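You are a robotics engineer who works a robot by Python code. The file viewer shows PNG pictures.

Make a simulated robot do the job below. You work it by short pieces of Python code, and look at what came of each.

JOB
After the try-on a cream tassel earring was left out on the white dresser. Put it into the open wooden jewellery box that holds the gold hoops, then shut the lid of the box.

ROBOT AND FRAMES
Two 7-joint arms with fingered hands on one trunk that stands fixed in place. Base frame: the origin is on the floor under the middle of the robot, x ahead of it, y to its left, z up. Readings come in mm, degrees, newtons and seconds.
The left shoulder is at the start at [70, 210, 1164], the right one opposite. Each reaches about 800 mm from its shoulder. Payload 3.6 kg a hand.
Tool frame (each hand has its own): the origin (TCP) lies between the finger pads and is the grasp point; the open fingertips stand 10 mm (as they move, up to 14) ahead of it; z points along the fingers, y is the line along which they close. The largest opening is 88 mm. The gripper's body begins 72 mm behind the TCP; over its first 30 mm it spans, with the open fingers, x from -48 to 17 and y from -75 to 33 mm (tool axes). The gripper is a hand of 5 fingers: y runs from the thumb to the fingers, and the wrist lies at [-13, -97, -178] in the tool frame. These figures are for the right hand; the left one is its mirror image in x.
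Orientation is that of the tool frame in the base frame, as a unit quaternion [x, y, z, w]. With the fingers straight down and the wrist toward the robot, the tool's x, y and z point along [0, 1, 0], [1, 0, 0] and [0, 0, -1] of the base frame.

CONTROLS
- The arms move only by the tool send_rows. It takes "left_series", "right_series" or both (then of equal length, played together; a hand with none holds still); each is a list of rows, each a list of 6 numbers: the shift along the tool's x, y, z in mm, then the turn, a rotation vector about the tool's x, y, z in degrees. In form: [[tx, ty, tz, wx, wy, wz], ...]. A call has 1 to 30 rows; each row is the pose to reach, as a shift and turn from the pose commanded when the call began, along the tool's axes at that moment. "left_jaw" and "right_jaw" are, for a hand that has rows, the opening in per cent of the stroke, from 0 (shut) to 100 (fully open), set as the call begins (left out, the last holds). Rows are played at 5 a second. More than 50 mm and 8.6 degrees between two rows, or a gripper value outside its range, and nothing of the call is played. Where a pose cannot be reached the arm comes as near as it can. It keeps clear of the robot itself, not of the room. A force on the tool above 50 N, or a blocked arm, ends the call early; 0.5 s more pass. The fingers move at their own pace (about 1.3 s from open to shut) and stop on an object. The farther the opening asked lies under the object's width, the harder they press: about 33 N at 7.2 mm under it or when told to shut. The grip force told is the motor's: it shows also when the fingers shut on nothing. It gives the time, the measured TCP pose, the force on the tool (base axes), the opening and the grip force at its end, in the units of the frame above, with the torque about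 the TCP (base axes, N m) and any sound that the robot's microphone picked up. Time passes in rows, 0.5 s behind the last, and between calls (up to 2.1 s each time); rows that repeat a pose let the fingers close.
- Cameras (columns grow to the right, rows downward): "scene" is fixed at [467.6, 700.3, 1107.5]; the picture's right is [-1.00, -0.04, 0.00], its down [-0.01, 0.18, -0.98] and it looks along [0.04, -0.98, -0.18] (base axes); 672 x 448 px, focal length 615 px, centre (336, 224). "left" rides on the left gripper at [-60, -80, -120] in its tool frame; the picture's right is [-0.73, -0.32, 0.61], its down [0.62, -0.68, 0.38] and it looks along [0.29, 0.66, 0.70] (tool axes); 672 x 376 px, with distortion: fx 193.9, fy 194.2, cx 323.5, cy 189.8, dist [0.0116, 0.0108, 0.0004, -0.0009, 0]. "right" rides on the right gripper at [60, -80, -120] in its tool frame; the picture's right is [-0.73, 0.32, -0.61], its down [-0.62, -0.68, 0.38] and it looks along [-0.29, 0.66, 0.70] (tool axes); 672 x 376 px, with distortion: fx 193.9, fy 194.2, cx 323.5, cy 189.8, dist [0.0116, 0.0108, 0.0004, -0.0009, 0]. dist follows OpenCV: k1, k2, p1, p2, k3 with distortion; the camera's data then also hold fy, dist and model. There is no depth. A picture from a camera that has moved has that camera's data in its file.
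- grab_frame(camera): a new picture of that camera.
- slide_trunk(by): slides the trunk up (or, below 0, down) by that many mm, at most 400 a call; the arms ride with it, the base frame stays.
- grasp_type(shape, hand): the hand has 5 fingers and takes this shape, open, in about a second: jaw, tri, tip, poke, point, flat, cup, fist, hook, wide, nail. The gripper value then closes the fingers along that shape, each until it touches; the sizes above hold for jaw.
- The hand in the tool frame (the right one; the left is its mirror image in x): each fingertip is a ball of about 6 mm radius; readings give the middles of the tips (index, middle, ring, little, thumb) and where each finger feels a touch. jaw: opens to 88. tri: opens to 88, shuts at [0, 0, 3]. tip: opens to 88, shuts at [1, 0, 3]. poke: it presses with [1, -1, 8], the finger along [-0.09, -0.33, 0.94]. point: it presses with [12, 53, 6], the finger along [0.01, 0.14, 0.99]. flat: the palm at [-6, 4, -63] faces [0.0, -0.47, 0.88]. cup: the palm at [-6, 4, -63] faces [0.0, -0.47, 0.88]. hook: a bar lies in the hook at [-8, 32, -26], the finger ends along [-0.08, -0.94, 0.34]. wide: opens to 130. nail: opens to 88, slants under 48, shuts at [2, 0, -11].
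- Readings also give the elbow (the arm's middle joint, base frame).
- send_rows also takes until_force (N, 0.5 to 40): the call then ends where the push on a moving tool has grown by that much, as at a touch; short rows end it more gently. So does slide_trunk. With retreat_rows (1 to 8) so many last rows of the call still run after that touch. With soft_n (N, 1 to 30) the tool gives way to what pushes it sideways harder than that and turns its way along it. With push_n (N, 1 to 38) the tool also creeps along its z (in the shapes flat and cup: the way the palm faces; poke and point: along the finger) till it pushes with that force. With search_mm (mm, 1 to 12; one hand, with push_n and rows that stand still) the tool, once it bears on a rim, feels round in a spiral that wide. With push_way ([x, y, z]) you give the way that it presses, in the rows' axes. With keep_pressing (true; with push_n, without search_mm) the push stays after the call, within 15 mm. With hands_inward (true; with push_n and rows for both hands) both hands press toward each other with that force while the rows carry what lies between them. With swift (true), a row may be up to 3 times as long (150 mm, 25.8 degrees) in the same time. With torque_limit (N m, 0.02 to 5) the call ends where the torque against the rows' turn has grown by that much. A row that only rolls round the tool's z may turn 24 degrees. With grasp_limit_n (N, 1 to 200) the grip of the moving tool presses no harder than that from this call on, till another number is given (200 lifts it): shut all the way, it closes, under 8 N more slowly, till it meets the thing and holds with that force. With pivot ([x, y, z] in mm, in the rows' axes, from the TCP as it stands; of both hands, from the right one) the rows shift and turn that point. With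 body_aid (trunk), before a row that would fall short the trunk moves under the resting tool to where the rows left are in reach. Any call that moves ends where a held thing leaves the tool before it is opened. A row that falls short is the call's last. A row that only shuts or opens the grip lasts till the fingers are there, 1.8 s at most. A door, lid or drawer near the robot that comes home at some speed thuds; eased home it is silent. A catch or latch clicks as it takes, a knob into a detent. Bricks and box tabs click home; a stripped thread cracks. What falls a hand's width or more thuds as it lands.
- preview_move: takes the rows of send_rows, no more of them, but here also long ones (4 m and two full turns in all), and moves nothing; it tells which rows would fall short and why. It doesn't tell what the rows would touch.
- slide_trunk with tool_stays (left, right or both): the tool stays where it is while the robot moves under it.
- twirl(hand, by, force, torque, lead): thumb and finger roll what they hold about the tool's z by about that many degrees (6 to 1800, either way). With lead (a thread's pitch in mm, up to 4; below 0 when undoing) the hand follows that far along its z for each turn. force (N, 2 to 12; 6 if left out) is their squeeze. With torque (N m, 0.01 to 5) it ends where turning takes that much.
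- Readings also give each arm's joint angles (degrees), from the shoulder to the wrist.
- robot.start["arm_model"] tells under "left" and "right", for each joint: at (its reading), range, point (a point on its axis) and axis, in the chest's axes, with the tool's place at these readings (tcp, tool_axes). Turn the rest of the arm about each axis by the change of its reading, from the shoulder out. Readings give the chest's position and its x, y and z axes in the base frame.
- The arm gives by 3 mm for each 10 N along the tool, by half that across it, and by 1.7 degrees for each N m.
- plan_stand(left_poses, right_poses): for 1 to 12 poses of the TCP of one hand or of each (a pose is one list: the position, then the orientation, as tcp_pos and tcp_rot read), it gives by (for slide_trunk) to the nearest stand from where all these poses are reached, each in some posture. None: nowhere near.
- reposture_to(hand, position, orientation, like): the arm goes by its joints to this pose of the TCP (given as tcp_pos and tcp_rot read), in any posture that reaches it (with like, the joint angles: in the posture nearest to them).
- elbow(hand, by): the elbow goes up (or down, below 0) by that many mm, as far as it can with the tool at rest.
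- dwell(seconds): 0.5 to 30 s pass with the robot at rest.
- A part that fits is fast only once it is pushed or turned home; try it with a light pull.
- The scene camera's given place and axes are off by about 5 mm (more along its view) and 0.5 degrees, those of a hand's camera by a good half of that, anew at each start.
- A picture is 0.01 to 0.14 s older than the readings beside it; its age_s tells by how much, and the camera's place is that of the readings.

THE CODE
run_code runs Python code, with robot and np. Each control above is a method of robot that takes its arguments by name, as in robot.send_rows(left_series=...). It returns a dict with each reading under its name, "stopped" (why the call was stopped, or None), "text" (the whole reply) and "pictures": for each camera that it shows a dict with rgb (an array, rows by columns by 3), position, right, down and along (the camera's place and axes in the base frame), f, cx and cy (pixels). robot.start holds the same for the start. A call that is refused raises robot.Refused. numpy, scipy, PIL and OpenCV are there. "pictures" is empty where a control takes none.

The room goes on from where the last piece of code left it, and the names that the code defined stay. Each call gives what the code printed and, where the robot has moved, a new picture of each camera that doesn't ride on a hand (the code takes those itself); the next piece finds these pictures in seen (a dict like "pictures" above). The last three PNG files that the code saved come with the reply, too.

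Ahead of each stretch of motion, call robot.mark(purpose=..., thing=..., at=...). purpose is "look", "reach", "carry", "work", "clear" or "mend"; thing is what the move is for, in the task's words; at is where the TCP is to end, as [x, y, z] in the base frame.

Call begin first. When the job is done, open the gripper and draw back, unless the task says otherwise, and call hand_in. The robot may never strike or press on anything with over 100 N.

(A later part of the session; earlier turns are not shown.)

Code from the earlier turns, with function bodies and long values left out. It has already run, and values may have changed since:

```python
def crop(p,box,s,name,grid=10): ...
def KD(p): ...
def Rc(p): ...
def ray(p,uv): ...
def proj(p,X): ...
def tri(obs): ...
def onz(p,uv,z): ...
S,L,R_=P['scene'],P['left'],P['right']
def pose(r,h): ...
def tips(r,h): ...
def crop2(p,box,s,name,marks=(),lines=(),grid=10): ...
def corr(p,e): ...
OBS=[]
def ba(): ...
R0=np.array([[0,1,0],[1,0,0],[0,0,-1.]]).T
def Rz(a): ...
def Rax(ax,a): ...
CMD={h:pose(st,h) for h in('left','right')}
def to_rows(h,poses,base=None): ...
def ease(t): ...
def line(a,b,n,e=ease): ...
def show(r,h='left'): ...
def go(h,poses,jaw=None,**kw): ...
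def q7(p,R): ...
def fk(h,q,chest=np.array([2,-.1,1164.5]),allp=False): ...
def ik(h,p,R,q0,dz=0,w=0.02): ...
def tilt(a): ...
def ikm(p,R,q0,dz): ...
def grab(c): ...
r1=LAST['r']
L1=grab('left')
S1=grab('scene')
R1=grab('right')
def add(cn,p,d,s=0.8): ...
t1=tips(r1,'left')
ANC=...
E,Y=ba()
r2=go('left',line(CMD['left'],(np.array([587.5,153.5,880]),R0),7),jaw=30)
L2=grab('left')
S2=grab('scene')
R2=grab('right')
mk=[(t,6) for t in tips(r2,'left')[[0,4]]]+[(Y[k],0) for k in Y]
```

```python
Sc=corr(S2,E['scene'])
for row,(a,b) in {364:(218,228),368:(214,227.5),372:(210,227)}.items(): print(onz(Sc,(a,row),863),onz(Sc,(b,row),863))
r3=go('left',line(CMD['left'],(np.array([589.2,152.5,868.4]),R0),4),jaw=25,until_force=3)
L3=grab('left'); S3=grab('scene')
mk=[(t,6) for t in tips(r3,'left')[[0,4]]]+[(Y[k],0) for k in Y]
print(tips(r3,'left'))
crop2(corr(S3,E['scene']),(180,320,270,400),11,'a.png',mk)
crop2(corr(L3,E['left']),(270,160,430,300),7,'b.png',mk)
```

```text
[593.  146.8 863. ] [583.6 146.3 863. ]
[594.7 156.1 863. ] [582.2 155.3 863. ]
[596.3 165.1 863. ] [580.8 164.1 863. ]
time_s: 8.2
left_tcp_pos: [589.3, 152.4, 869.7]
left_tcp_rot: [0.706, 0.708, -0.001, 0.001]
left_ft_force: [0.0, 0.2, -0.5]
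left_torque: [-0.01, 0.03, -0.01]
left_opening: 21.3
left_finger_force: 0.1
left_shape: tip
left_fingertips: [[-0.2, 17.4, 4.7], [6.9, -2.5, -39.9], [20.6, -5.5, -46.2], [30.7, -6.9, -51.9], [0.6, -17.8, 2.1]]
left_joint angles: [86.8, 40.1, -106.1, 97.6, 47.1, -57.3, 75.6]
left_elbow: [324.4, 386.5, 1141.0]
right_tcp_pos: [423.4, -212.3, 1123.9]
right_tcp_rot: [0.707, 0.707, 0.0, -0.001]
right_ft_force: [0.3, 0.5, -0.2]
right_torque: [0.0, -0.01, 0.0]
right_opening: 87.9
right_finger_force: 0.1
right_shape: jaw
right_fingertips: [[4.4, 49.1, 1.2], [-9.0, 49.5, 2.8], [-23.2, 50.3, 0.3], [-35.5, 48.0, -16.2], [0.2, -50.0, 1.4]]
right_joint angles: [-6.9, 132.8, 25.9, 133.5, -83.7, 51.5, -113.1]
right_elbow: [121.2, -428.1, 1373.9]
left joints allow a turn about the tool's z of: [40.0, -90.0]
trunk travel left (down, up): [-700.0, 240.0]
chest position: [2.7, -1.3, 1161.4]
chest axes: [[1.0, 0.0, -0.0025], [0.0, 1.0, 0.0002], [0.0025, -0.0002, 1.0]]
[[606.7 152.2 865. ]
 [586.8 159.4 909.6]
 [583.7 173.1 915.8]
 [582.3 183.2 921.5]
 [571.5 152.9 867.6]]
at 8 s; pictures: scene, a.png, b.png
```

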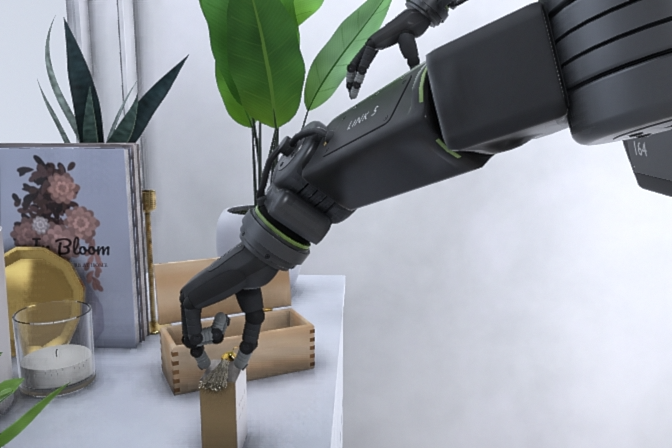

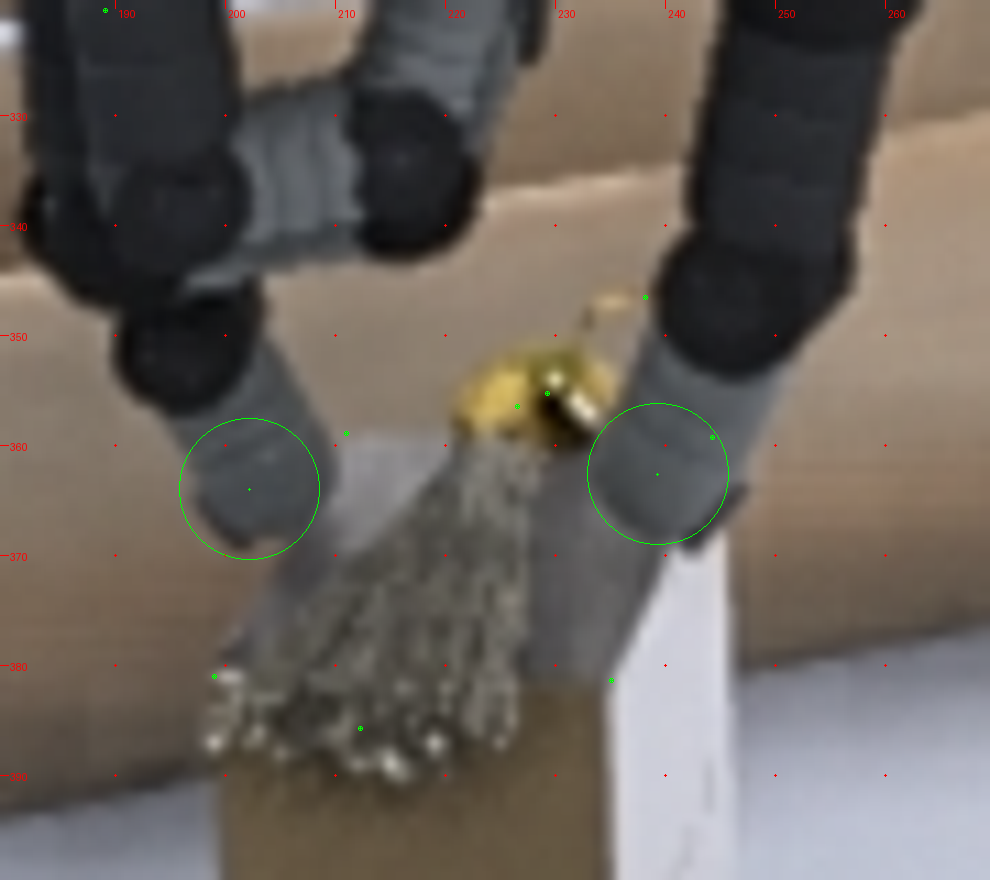

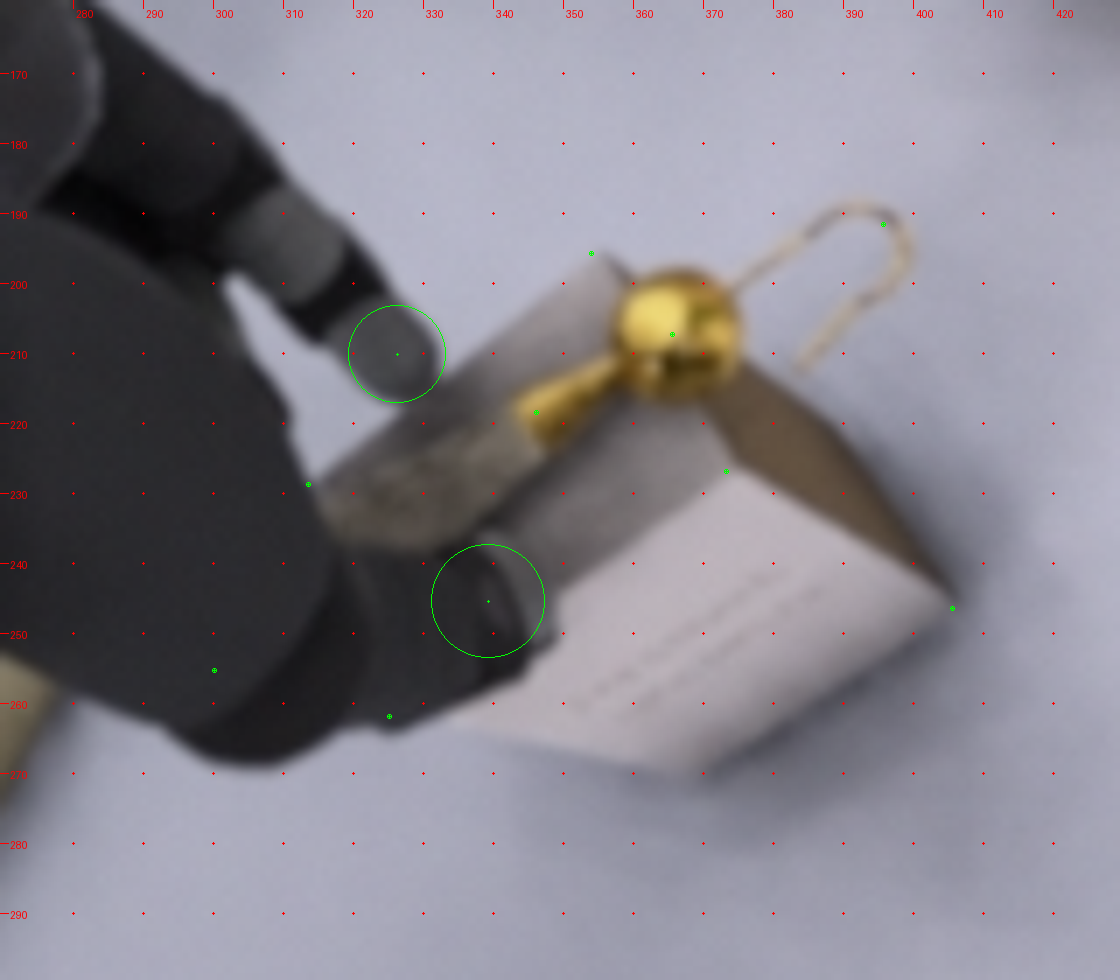

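```python
p=np.array([589.2,152.5,867.8])
r4=go('left',[(p,R0)]*5,jaw=0,grasp_limit_n=6)
L4=grab('left'); S4=grab('scene')
mk=[(t,6) for t in tips(r4,'left')[[0,4]]]+[(Y[k],0) for k in Y]
print(tips(r4,'left'))
crop2(corr(S4,E['scene']),(170,280,280,400),8,'a.png',mk)
crop2(corr(L4,E['left']),(270,160,430,300),7,'b.png',mk)
```

```text
time_s: 10.6
left_tcp_pos: [590.7, 151.4, 871.5]
left_tcp_rot: [0.706, 0.708, -0.001, 0.001]
left_ft_force: [-0.8, -0.4, 4.5]
left_mean force: [-0.28, -0.23, 3.68]
left_torque: [-0.02, -0.03, -0.02]
left_opening: 2.5
left_finger_force: 5.3
left_shape: tip
left_fingertips: [[-2.0, 3.1, 3.5], [7.3, -2.0, -47.9], [20.2, -3.7, -54.4], [30.3, -5.0, -57.7], [-0.9, -7.7, 2.3]]
left_touch: [[-2.3, 0.2, 4.9], -, -, -, [0.3, -4.0, 5.0]]
left_joint angles: [86.8, 40.0, -106.0, 97.5, 47.2, -57.3, 75.5]
left_elbow: [324.4, 386.5, 1141.0]
right_tcp_pos: [423.0, -212.4, 1124.0]
right_tcp_rot: [0.707, 0.707, 0.0, -0.001]
right_ft_force: [-0.5, -0.5, 0.6]
right_mean force: [0.23, -0.34, -0.04]
right_torque: [0.03, -0.01, -0.01]
right_opening: 87.9
right_finger_force: 0.0
right_shape: jaw
right_fingertips: [[4.4, 49.1, 1.2], [-9.0, 49.5, 2.8], [-23.2, 50.3, 0.3], [-35.5, 48.0, -16.2], [0.2, -50.0, 1.4]]
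right_joint angles: [-7.0, 132.8, 25.9, 133.4, -83.8, 51.5, -113.1]
right_elbow: [121.2, -428.1, 1373.9]
left joints allow a turn about the tool's z of: [40.0, -90.0]
trunk travel left (down, up): [-700.0, 240.0]
chest position: [2.4, -1.1, 1163.0]
chest axes: [[1.0, 0.0, -0.0018], [0.0, 1.0, 0.0003], [0.0018, -0.0003, 1.0]]
[[593.8 149.4 868. ]
 [588.7 158.8 919.4]
 [586.9 171.7 925.8]
 [585.6 181.8 929.1]
 [583.  150.5 869.2]]
at 11 s; pictures: scene, a.png, b.png
```

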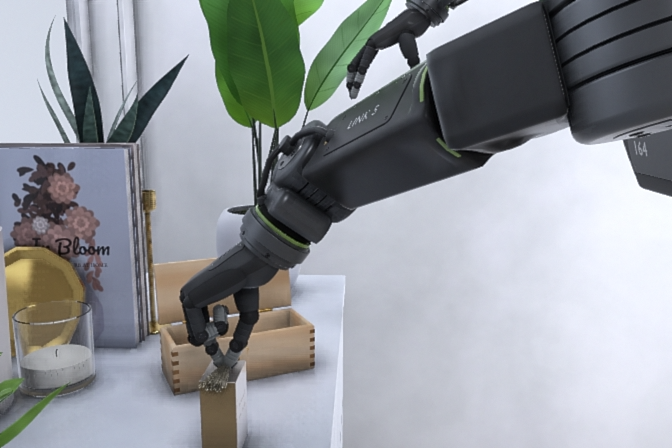

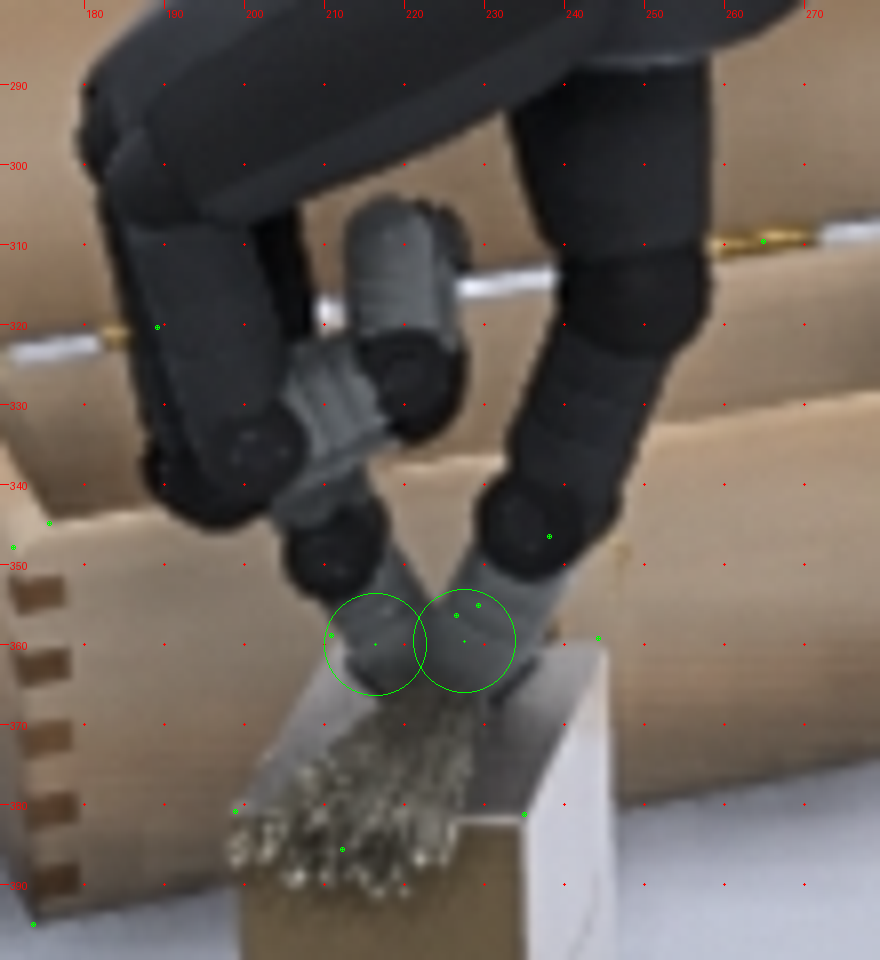

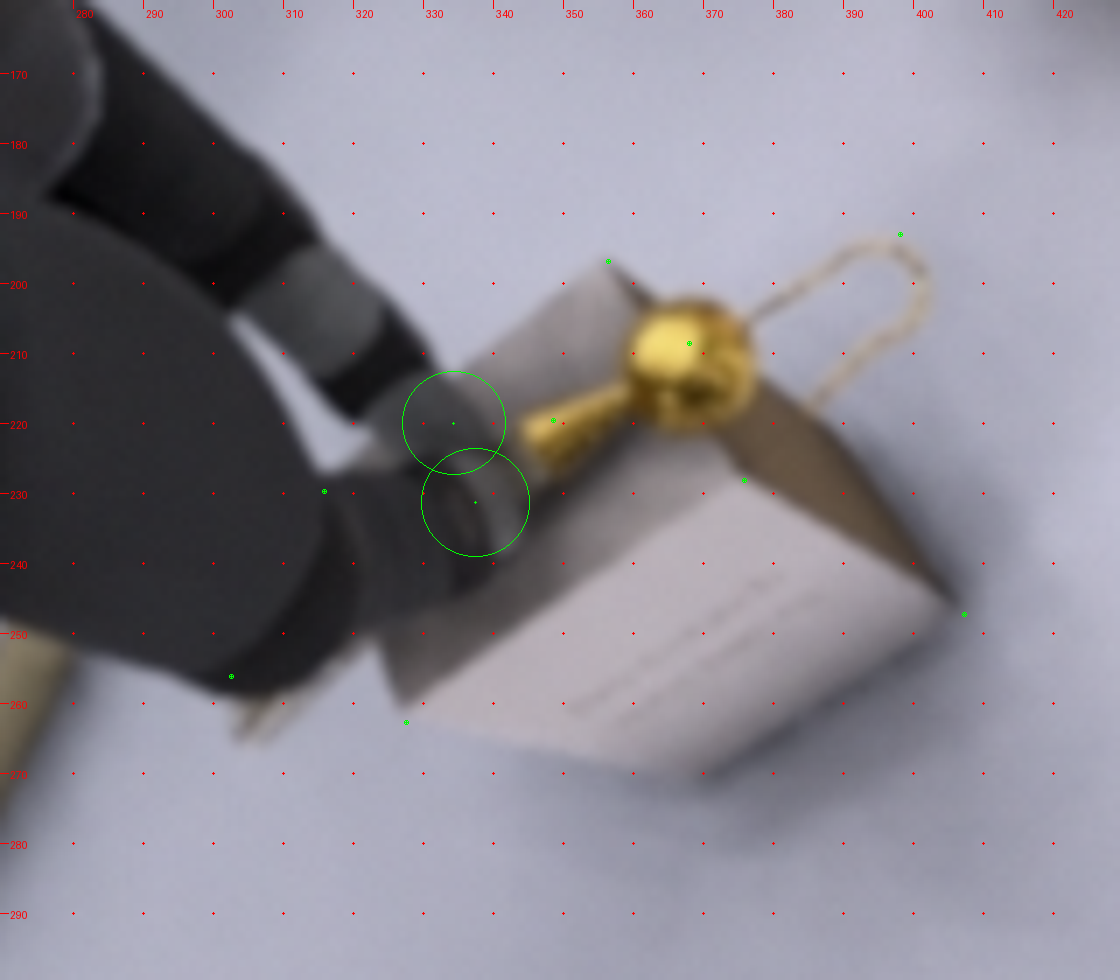

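```python
robot.mark(purpose='carry',thing='cream tassel earring',at=[589,152.5,876])
r5=go('left',line(CMD['left'],(np.array([589.2,152.5,876.5]),R0),4))
L5=grab('left'); S5=grab('scene'); R5=grab('right')
print(tips(r5,'left'))
crop(S5,(180,320,270,400),11,'a.png')
crop(L5,(270,160,430,300),7,'b.png')
crop(R5,(40,20,150,120),9,'c.png')
```

```text
time_s: 11.9
left_tcp_pos: [588.8, 151.2, 875.6]
left_tcp_rot: [0.706, 0.708, -0.001, 0.001]
left_ft_force: [-0.3, 0.2, 0.1]
left_torque: [0.02, 0.03, -0.01]
left_opening: 0.3
left_finger_force: 6.3
left_shape: tip
left_fingertips: [[-1.0, 3.2, 2.5], [6.8, -2.5, -39.6], [20.6, -6.2, -47.2], [30.5, -6.9, -51.8], [0.3, -5.8, 3.2]]
left_joint angles: [87.2, 40.3, -105.7, 98.3, 47.6, -58.0, 75.4]
left_elbow: [323.7, 389.1, 1140.4]
right_tcp_pos: [423.4, -212.3, 1123.9]
right_tcp_rot: [0.707, 0.707, 0.0, -0.001]
right_ft_force: [0.5, -0.8, 0.4]
right_torque: [-0.01, 0.0, 0.01]
right_opening: 87.9
right_finger_force: 0.0
right_shape: jaw
right_fingertips: [[4.4, 49.1, 1.2], [-9.0, 49.5, 2.8], [-23.2, 50.3, 0.3], [-35.5, 48.0, -16.2], [0.2, -50.0, 1.4]]
right_joint angles: [-6.9, 132.8, 25.9, 133.5, -83.7, 51.5, -113.1]
right_elbow: [121.2, -428.1, 1373.9]
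left joints allow a turn about the tool's z of: [40.0, -90.0]
trunk travel left (down, up): [-697.0, 243.0]
chest position: [3.7, 0.4, 1161.4]
chest axes: [[1.0, 0.0, -0.0025], [0.0, 1.0, 0.0002], [0.0025, -0.0002, 1.0]]
stopped in row 4 (left hand): the held thing left the tool; the commanded pose is now the measured one
[[592.  150.2 873.1]
 [586.3 158.1 915.2]
 [582.5 171.9 922.7]
 [581.8 181.8 927.3]
 [583.  151.5 872.4]]
at 12 s; pictures: scene, a.png, b.png, c.png
```

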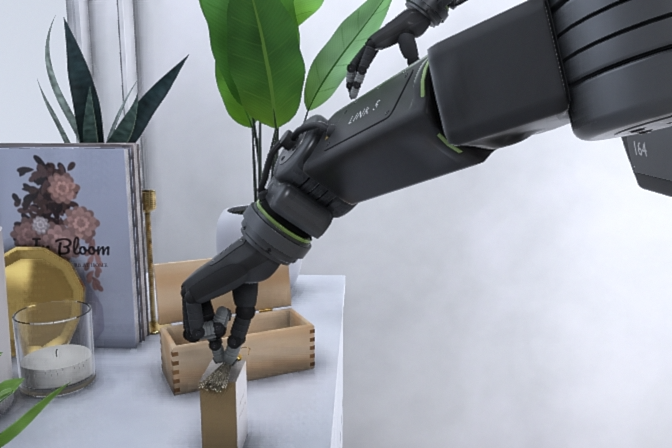

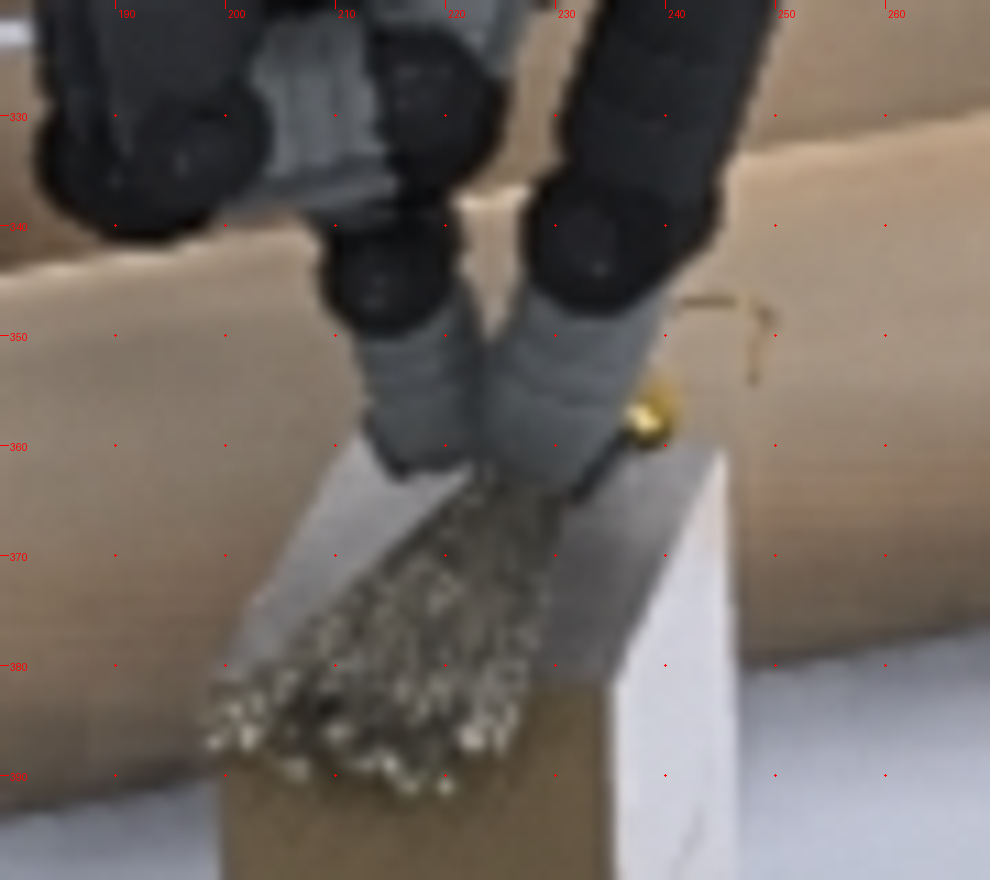

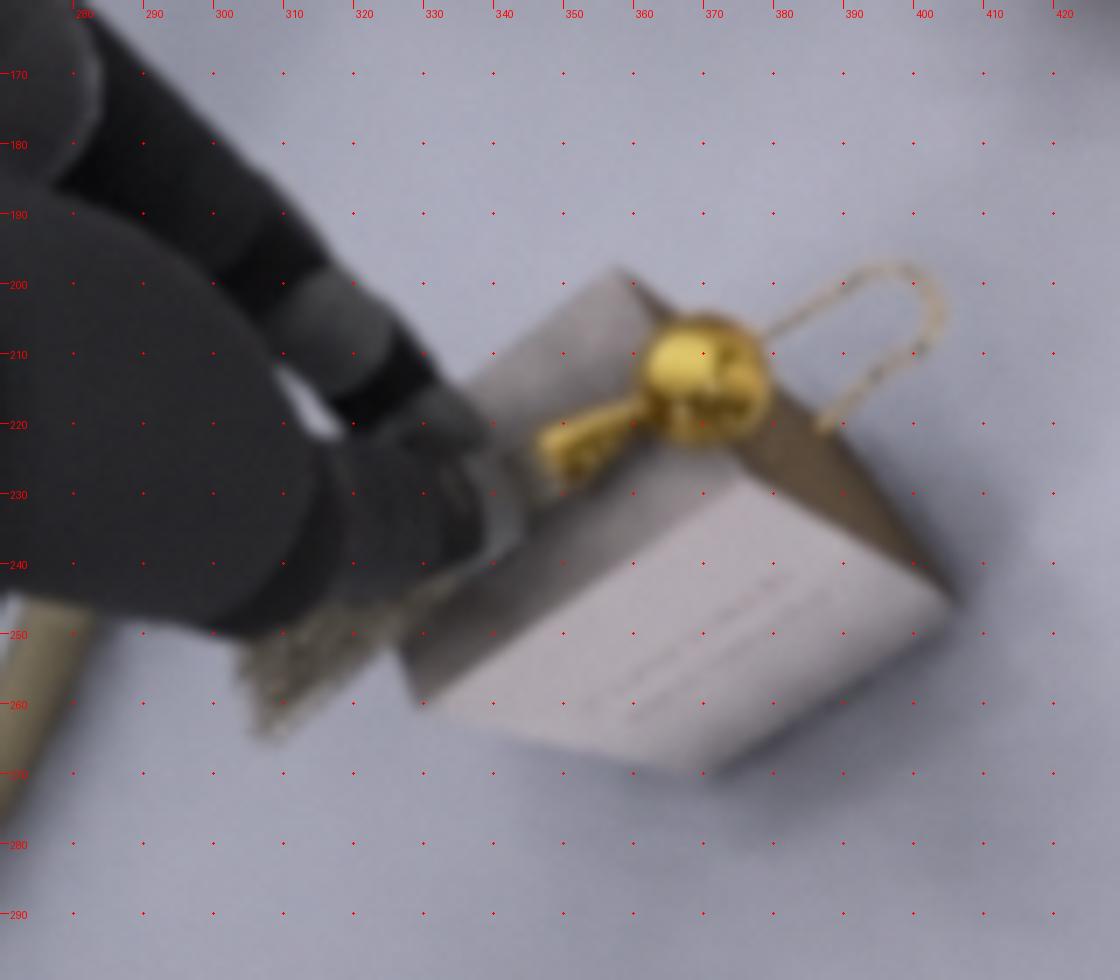

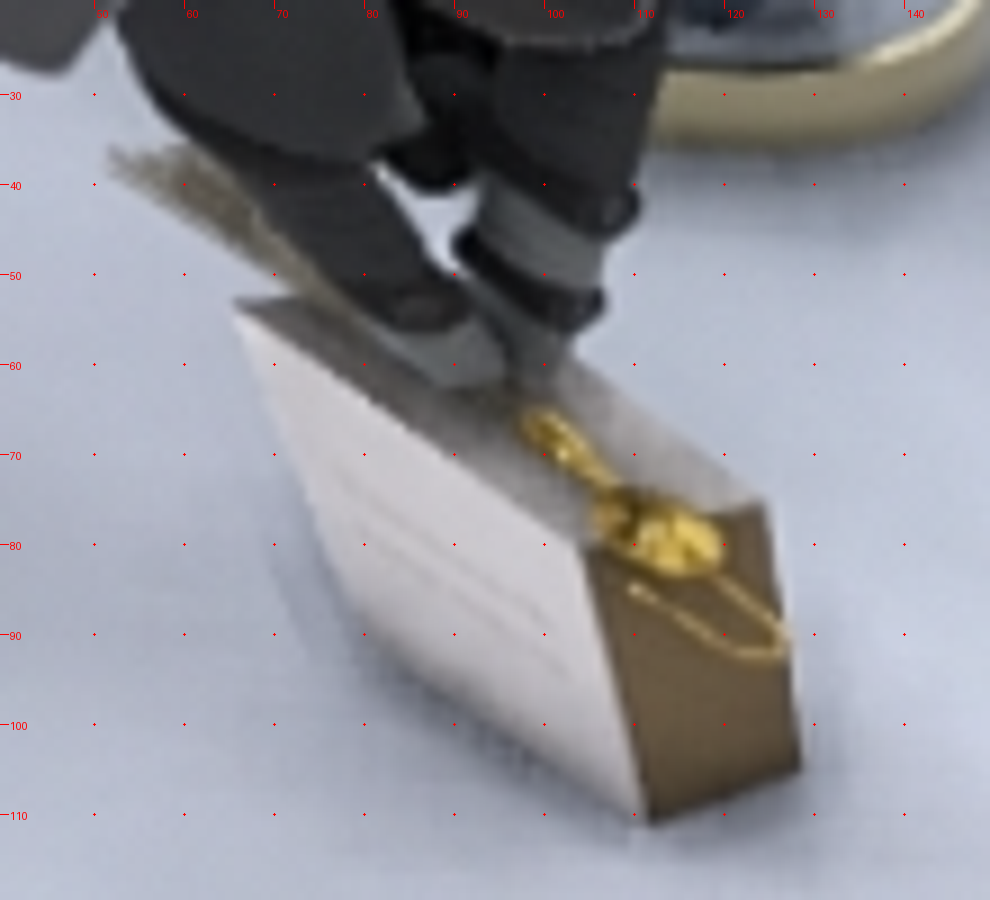

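```python
L5c,R5c,S5c=corr(L5,E['left']),corr(R5,E['right']),corr(S5,E['scene'])
bead=tri([(L5c,np.array([369.5,213.7])),(R5c,np.array([113.7,79.3]))]); print(bead, onz(L5c,(369.5,213.7),862),onz(R5c,(113.7,79.3),862))
print('cap',onz(L5c,(349,225.5),863),onz(R5c,(99,66.5),863))
for row,(a,b) in {368:(215.5,230),372:(211,229),378:(204.5,228)}.items(): print(onz(S5c,(a,row),863),onz(S5c,(b,row),863))
robot.mark(purpose='mend',thing='cream tassel earring',at=[586,152,860])
r=robot.grasp_type(shape='nail',hand='left'); show(r)
RG=Rz(-3.5)@R0
r6=go('left',line(CMD['left'],(np.array([587,152.5,873.]),RG),6),jaw=25)
S6=grab('scene'); L6=grab('left')
mk=[(t,6) for t in tips(r6,'left')[[0,4]]]+[(Y[k],0) for k in Y if 'card' in k]
print(tips(r6,'left'))
crop2(corr(S6,E['scene']),(170,280,280,400),8,'a.png',mk)
crop2(corr(L6,E['left']),(270,160,430,300),7,'b.png',mk)
```

```text
(array([583.6, 122.9, 860.6]), [[0.1, 0.2], [0.2, -0.3]]) [582.9 122.6 862. ] [582.  121.6 862. ]
cap [584.7 141.8 863. ] [584.5 144.6 863. ]
[593.3 156.  863. ] [579.9 155.2 863. ]
[595.4 165.  863. ] [579. 164. 863.]
[598.2 178.  863. ] [577.3 176.7 863. ]
t 12.8 stopped None
   left_tcp_pos [588.7, 151.1, 875.5]
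   left_tcp_rot [0.706, 0.708, -0.001, 0.001]
   left_ft_force [0.6, 0.8, 0.2]
   left_torque [-0.02, 0.03, 0.01]
   left_opening 78.6
   left_finger_force 0.0
   left_shape nail
   left_fingertips [[0.4, 46.0, 2.4], [6.4, -3.2, -39.9], [20.6, -6.2, -47.2], [30.5, -6.9, -51.8], [0.3, -46.6, 2.3]]
   left_joint angles [87.2, 40.3, -105.7, 98.3, 47.6, -58.0, 75.4]
   left_elbow [322.3, 387.2, 1143.1]
   chest position [3.7, 0.4, 1161.4]
time_s: 14.8
left_tcp_pos: [587.3, 153.5, 872.4]
left_tcp_rot: [0.727, 0.687, -0.002, -0.001]
left_ft_force: [-0.4, 0.4, 0.2]
left_torque: [0.02, -0.02, -0.01]
left_opening: 22.6
left_finger_force: 0.1
left_shape: nail
left_fingertips: [[-1.5, 14.9, -10.6], [6.2, -2.3, -40.1], [20.6, -6.2, -47.2], [30.0, -7.7, -52.9], [-0.2, -19.0, -11.5]]
left_joint angles: [87.0, 41.3, -105.9, 98.4, 48.3, -55.3, 71.6]
left_elbow: [315.1, 392.5, 1140.1]
right_tcp_pos: [423.4, -212.3, 1123.9]
right_tcp_rot: [0.707, 0.707, 0.0, -0.001]
right_ft_force: [-0.1, 0.3, 0.5]
right_torque: [0.02, 0.0, -0.01]
right_opening: 87.9
right_finger_force: 0.1
right_shape: jaw
right_fingertips: [[4.4, 49.1, 1.2], [-9.0, 49.5, 2.8], [-23.2, 50.3, 0.3], [-35.5, 48.0, -16.2], [0.2, -50.0, 1.4]]
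right_joint angles: [-6.9, 132.8, 25.9, 133.5, -83.7, 51.5, -113.1]
right_elbow: [121.2, -428.1, 1373.9]
left joints allow a turn about the tool's z of: [30.0, -90.0]
trunk travel left (down, up): [-697.0, 243.0]
chest position: [3.7, 0.3, 1161.4]
chest axes: [[1.0, 0.0, -0.0025], [0.0, 1.0, 0.0002], [0.0025, -0.0002, 1.0]]
[[602.1 151.2 882.9]
 [585.5 159.9 912.5]
 [582.5 174.5 919.6]
 [581.5 184.  925.3]
 [568.4 154.4 884. ]]
at 15 s; pictures: scene, a.png, b.png
```

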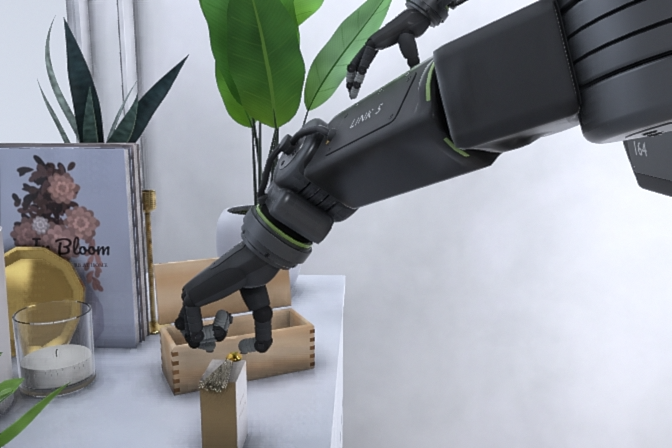

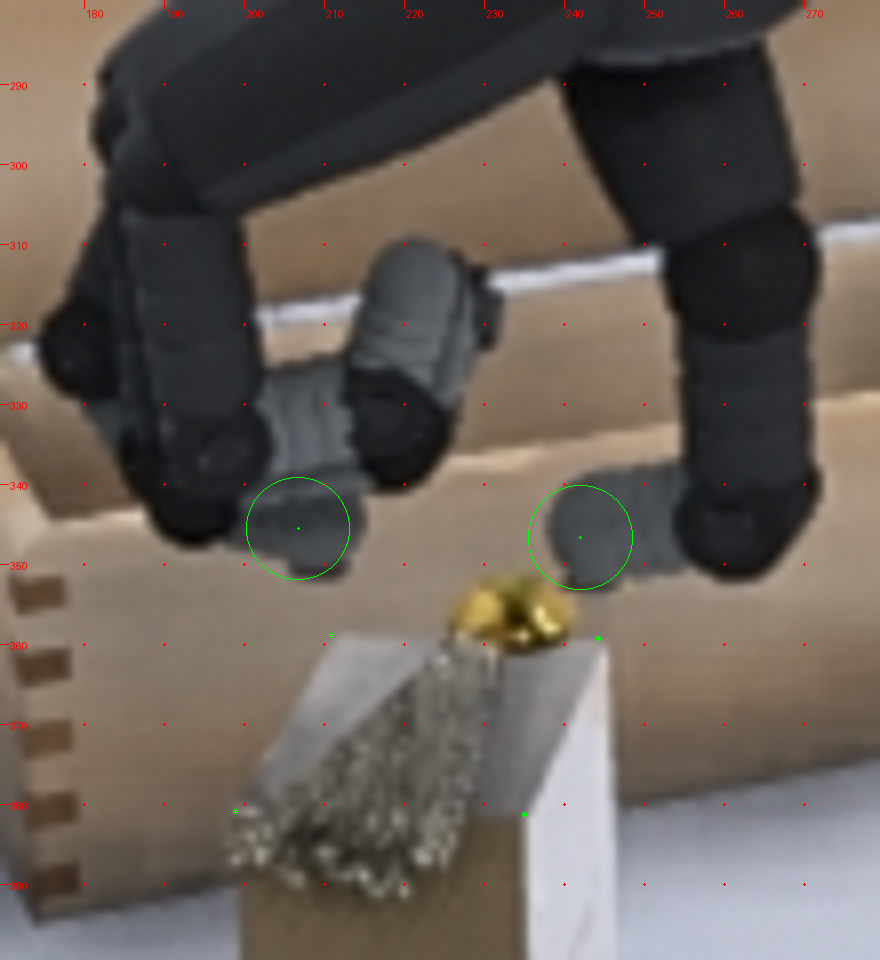

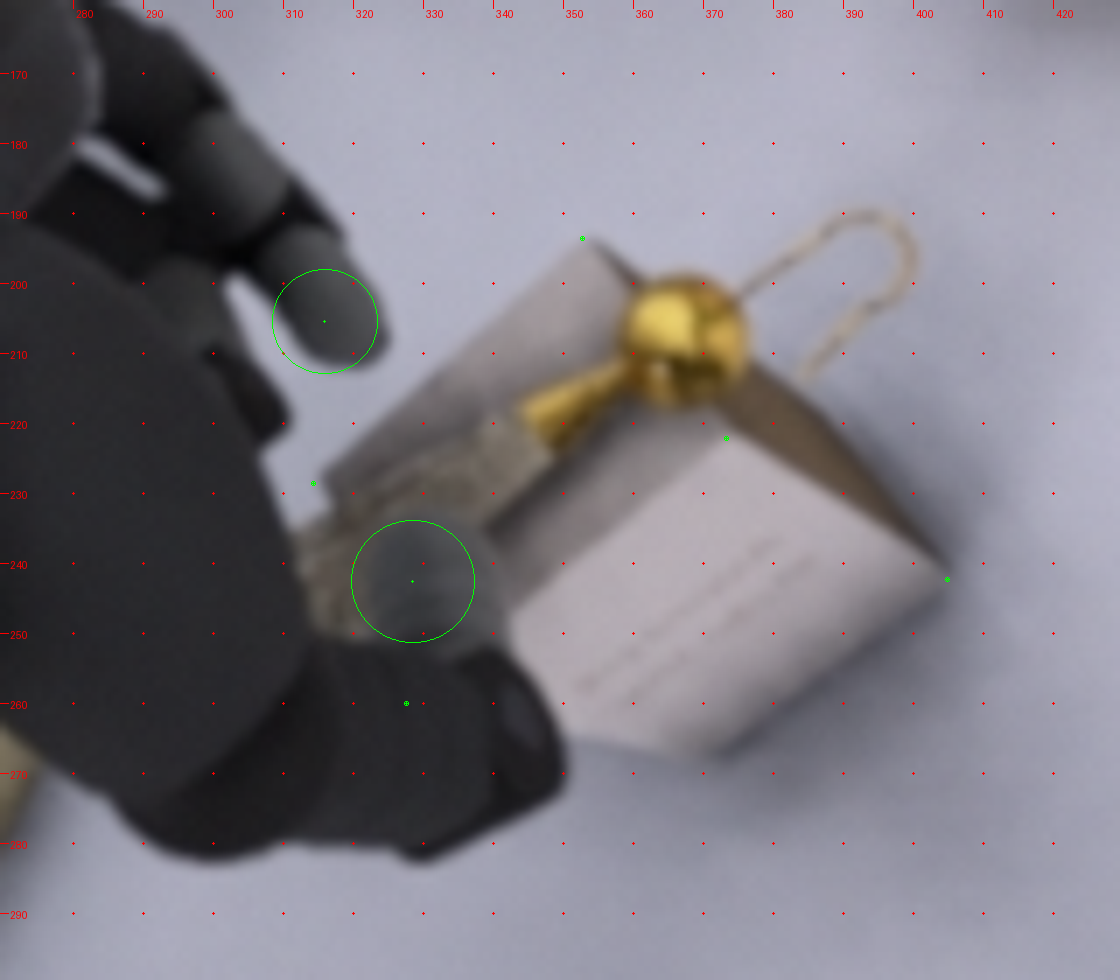

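```python
robot.mark(purpose='mend',thing='cream tassel earring',at=[589.3,152.5,854.5])
r7=go('left',line(CMD['left'],(np.array([589.3,152.0,858.5]),RG),4))
Z=[[0,0,0,0,0,0]]
r8=robot.send_rows(left_series=Z*5,push_n=3); print(r8['text'])
S8=grab('scene')
crop(S8,(170,300,280,400),8,'a.png')
if r8['left_tcp_pos'][2]<857.5 and not r8['stopped']:
    r9=robot.send_rows(left_series=Z*6,left_jaw=0,grasp_limit_n=5,push_n=3); print(r9['text'])
    S9=grab('scene'); L9=grab('left')
    crop(S9,(170,300,280,400),8,'b.png'); crop(L9,(270,160,430,300),7,'c.png')
```

```text
time_s: 16.0
left_tcp_pos: [590.3, 153.0, 858.4]
left_tcp_rot: [0.727, 0.687, -0.002, -0.001]
left_ft_force: [-0.5, -0.3, -0.2]
left_torque: [0.04, -0.03, 0.01]
left_opening: 22.5
left_finger_force: 0.1
left_shape: nail
left_fingertips: [[-1.8, 16.8, -11.1], [6.2, -2.3, -40.1], [20.6, -6.2, -47.2], [30.6, -7.3, -52.1], [-0.4, -17.4, -12.1]]
left_joint angles: [85.2, 40.5, -106.0, 96.7, 46.8, -54.0, 72.0]
left_elbow: [319.8, 386.0, 1134.7]
right_tcp_pos: [423.5, -212.3, 1123.9]
right_tcp_rot: [0.707, 0.707, 0.0, -0.001]
right_ft_force: [-0.2, 0.5, 0.7]
right_torque: [0.02, 0.05, 0.0]
right_opening: 87.9
right_finger_force: 0.0
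right_shape: jaw
right_fingertips: [[4.4, 49.1, 1.2], [-9.0, 49.5, 2.8], [-23.2, 50.3, 0.3], [-35.5, 48.0, -16.2], [0.2, -50.0, 1.4]]
right_joint angles: [-6.9, 132.8, 25.9, 133.5, -83.7, 51.5, -113.1]
right_elbow: [121.2, -428.1, 1373.9]
left joints allow a turn about the tool's z of: [30.0, -100.0]
trunk travel left (down, up): [-697.0, 243.0]
chest position: [3.8, 0.4, 1161.4]
chest axes: [[1.0, 0.0, -0.0025], [0.0, 1.0, 0.0002], [0.0025, -0.0002, 1.0]]
time_s: 17.2
left_tcp_pos: [590.1, 152.9, 852.9]
left_tcp_rot: [0.727, 0.687, -0.002, 0.0]
left_ft_force: [0.2, 0.3, 1.6]
left_mean force: [-0.18, 0.02, 0.33]
left_torque: [-0.01, -0.02, 0.07]
left_opening: 22.4
left_finger_force: 0.1
left_shape: nail
left_fingertips: [[-1.8, 16.8, -11.1], [6.2, -2.3, -40.1], [20.6, -6.2, -47.2], [30.6, -7.3, -52.1], [-0.4, -17.4, -12.1]]
left_touch: [[-4.7, 14.7, -5.4], -, -, -, -]
left_joint angles: [84.6, 40.4, -106.0, 96.3, 46.2, -53.7, 72.2]
left_elbow: [319.9, 386.5, 1128.7]
right_tcp_pos: [423.3, -212.3, 1124.0]
right_tcp_rot: [0.707, 0.707, 0.0, -0.001]
right_ft_force: [0.2, 0.1, 0.5]
right_mean force: [0.19, 0.19, -0.05]
right_torque: [-0.06, 0.0, 0.01]
right_opening: 87.9
right_finger_force: 0.2
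right_shape: jaw
right_fingertips: [[4.4, 49.1, 1.2], [-9.0, 49.5, 2.8], [-23.2, 50.3, 0.3], [-35.5, 48.0, -16.2], [0.2, -50.0, 1.4]]
right_joint angles: [-6.9, 132.8, 25.9, 133.5, -83.8, 51.5, -113.1]
right_elbow: [121.2, -428.1, 1373.9]
left joints allow a turn about the tool's z of: [30.0, -90.0]
trunk travel left (down, up): [-697.0, 243.0]
chest position: [3.5, 0.4, 1161.5]
chest axes: [[1.0, 0.0, -0.0023], [0.0, 1.0, 0.0002], [0.0023, -0.0002, 1.0]]
time_s: 19.3
left_tcp_pos: [590.0, 152.4, 853.0]
left_tcp_rot: [0.727, 0.687, -0.002, 0.0]
left_ft_force: [1.0, 0.9, 2.2]
left_mean force: [0.75, -0.04, 2.49]
left_torque: [-0.02, 0.0, 0.0]
left_opening: 5.5
left_finger_force: 5.0
left_shape: nail
left_fingertips: [[-2.8, 6.5, -10.8], [7.1, -3.8, -47.1], [21.0, -4.9, -52.1], [29.5, -6.0, -57.3], [-2.0, -10.6, -11.9]]
left_touch: [[-2.1, 4.9, -6.0], -, -, -, [-0.9, -7.4, -9.0]]
left_joint angles: [84.6, 40.4, -106.0, 96.3, 46.2, -53.7, 72.2]
left_elbow: [319.9, 386.5, 1128.7]
right_tcp_pos: [423.3, -212.4, 1123.9]
right_tcp_rot: [0.707, 0.707, 0.0, -0.001]
right_ft_force: [0.2, 0.4, -1.6]
right_mean force: [0.06, -0.06, 0.22]
right_torque: [-0.02, 0.02, 0.0]
right_opening: 87.9
right_finger_force: 0.0
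right_shape: jaw
right_fingertips: [[4.4, 49.1, 1.2], [-9.0, 49.5, 2.8], [-23.2, 50.3, 0.3], [-35.5, 48.0, -16.2], [0.2, -50.0, 1.4]]
right_joint angles: [-6.9, 132.8, 25.9, 133.4, -83.8, 51.5, -113.1]
right_elbow: [121.2, -428.1, 1373.9]
left joints allow a turn about the tool's z of: [30.0, -90.0]
trunk travel left (down, up): [-697.0, 243.0]
chest position: [3.4, 0.3, 1161.5]
chest axes: [[1.0, 0.0, -0.0022], [0.0, 1.0, 0.0002], [0.0022, -0.0002, 1.0]]
at 19 s; pictures: scene, a.png, b.png, c.png
```

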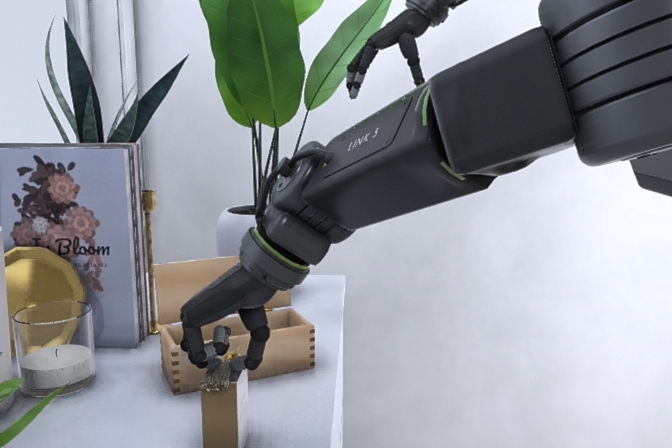

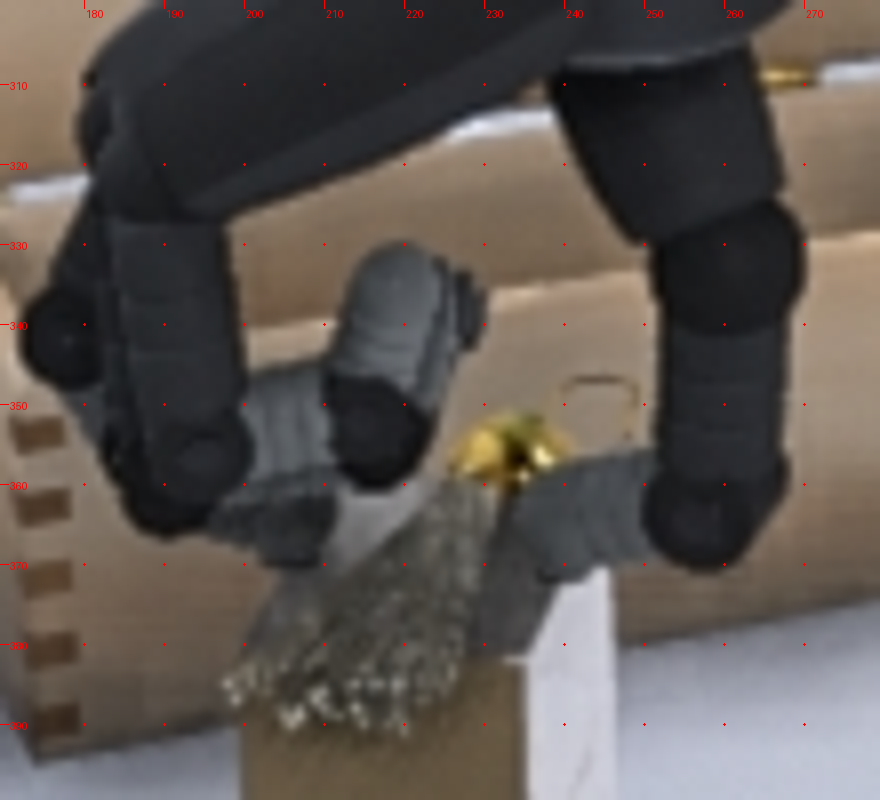

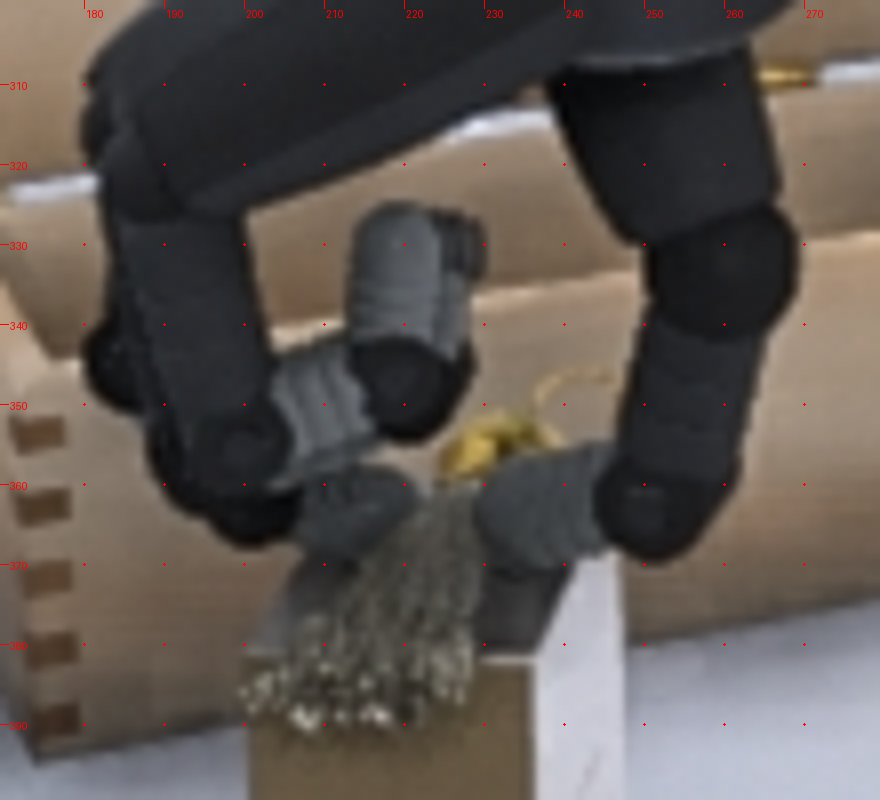

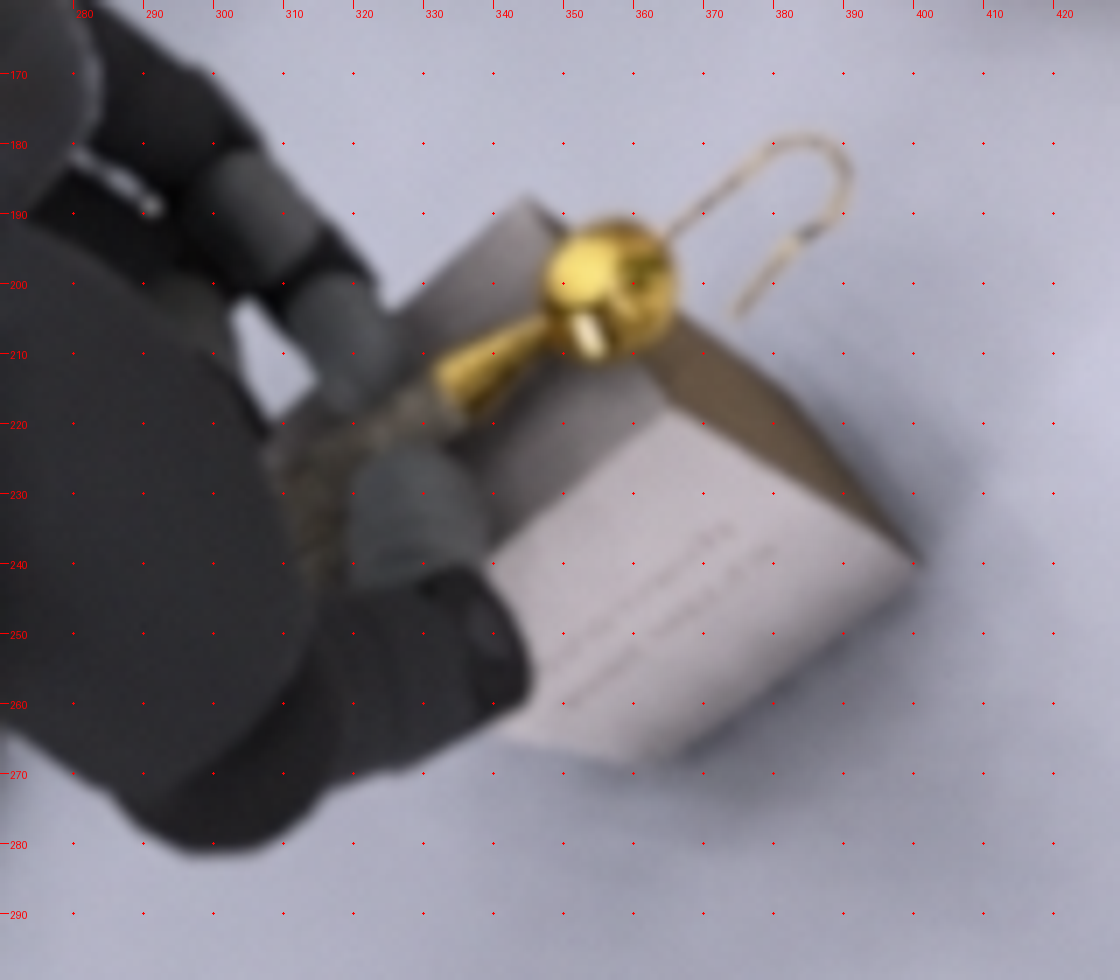

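```python
robot.mark(purpose='carry',thing='cream tassel earring',at=[590,152.4,873])
CMD['left']=(np.array([589.3,152.0,852.8]),RG)
r10=go('left',[(CMD['left'][0]+[0,0,d],RG) for d in (4,12,20)])
S10=grab('scene'); L10=grab('left'); R10=grab('right')
crop(S10,(170,270,280,400),8,'a.png'); crop(L10,(270,160,430,300),7,'b.png'); crop(R10,(40,10,150,120),9,'c.png')
```

```text
time_s: 20.6
left_tcp_pos: [590.4, 154.1, 872.4]
left_tcp_rot: [0.727, 0.687, -0.002, -0.001]
left_ft_force: [-0.3, -0.3, -0.1]
left_torque: [0.0, 0.03, 0.01]
left_opening: 5.6
left_finger_force: 3.1
left_shape: nail
left_fingertips: [[-2.8, 6.5, -10.8], [6.6, -2.1, -44.4], [21.0, -4.9, -52.1], [31.2, -5.7, -56.1], [-1.7, -11.8, -11.8]]
left_touch: [[0.1, 2.3, -6.4], -, -, -, [-1.3, -7.7, -9.9]]
left_joint angles: [86.4, 41.1, -105.0, 97.5, 48.5, -55.3, 70.6]
left_elbow: [316.4, 391.2, 1139.2]
right_tcp_pos: [423.6, -212.3, 1123.9]
right_tcp_rot: [0.707, 0.707, 0.0, -0.001]
right_ft_force: [0.7, -0.3, -1.2]
right_torque: [0.0, 0.01, -0.03]
right_opening: 87.9
right_finger_force: 0.0
right_shape: jaw
right_fingertips: [[4.4, 49.1, 1.2], [-9.0, 49.5, 2.8], [-23.2, 50.3, 0.3], [-35.5, 48.0, -16.2], [0.2, -50.0, 1.4]]
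right_joint angles: [-6.9, 132.8, 25.9, 133.5, -83.7, 51.5, -113.1]
right_elbow: [121.2, -428.1, 1373.9]
left joints allow a turn about the tool's z of: [110.0, -90.0]
trunk travel left (down, up): [-697.0, 243.0]
chest position: [3.8, 0.4, 1161.4]
chest axes: [[1.0, 0.0, -0.0026], [0.0, 1.0, 0.0002], [0.0026, -0.0002, 1.0]]
at 21 s; pictures: scene, a.png, b.png, c.png
```

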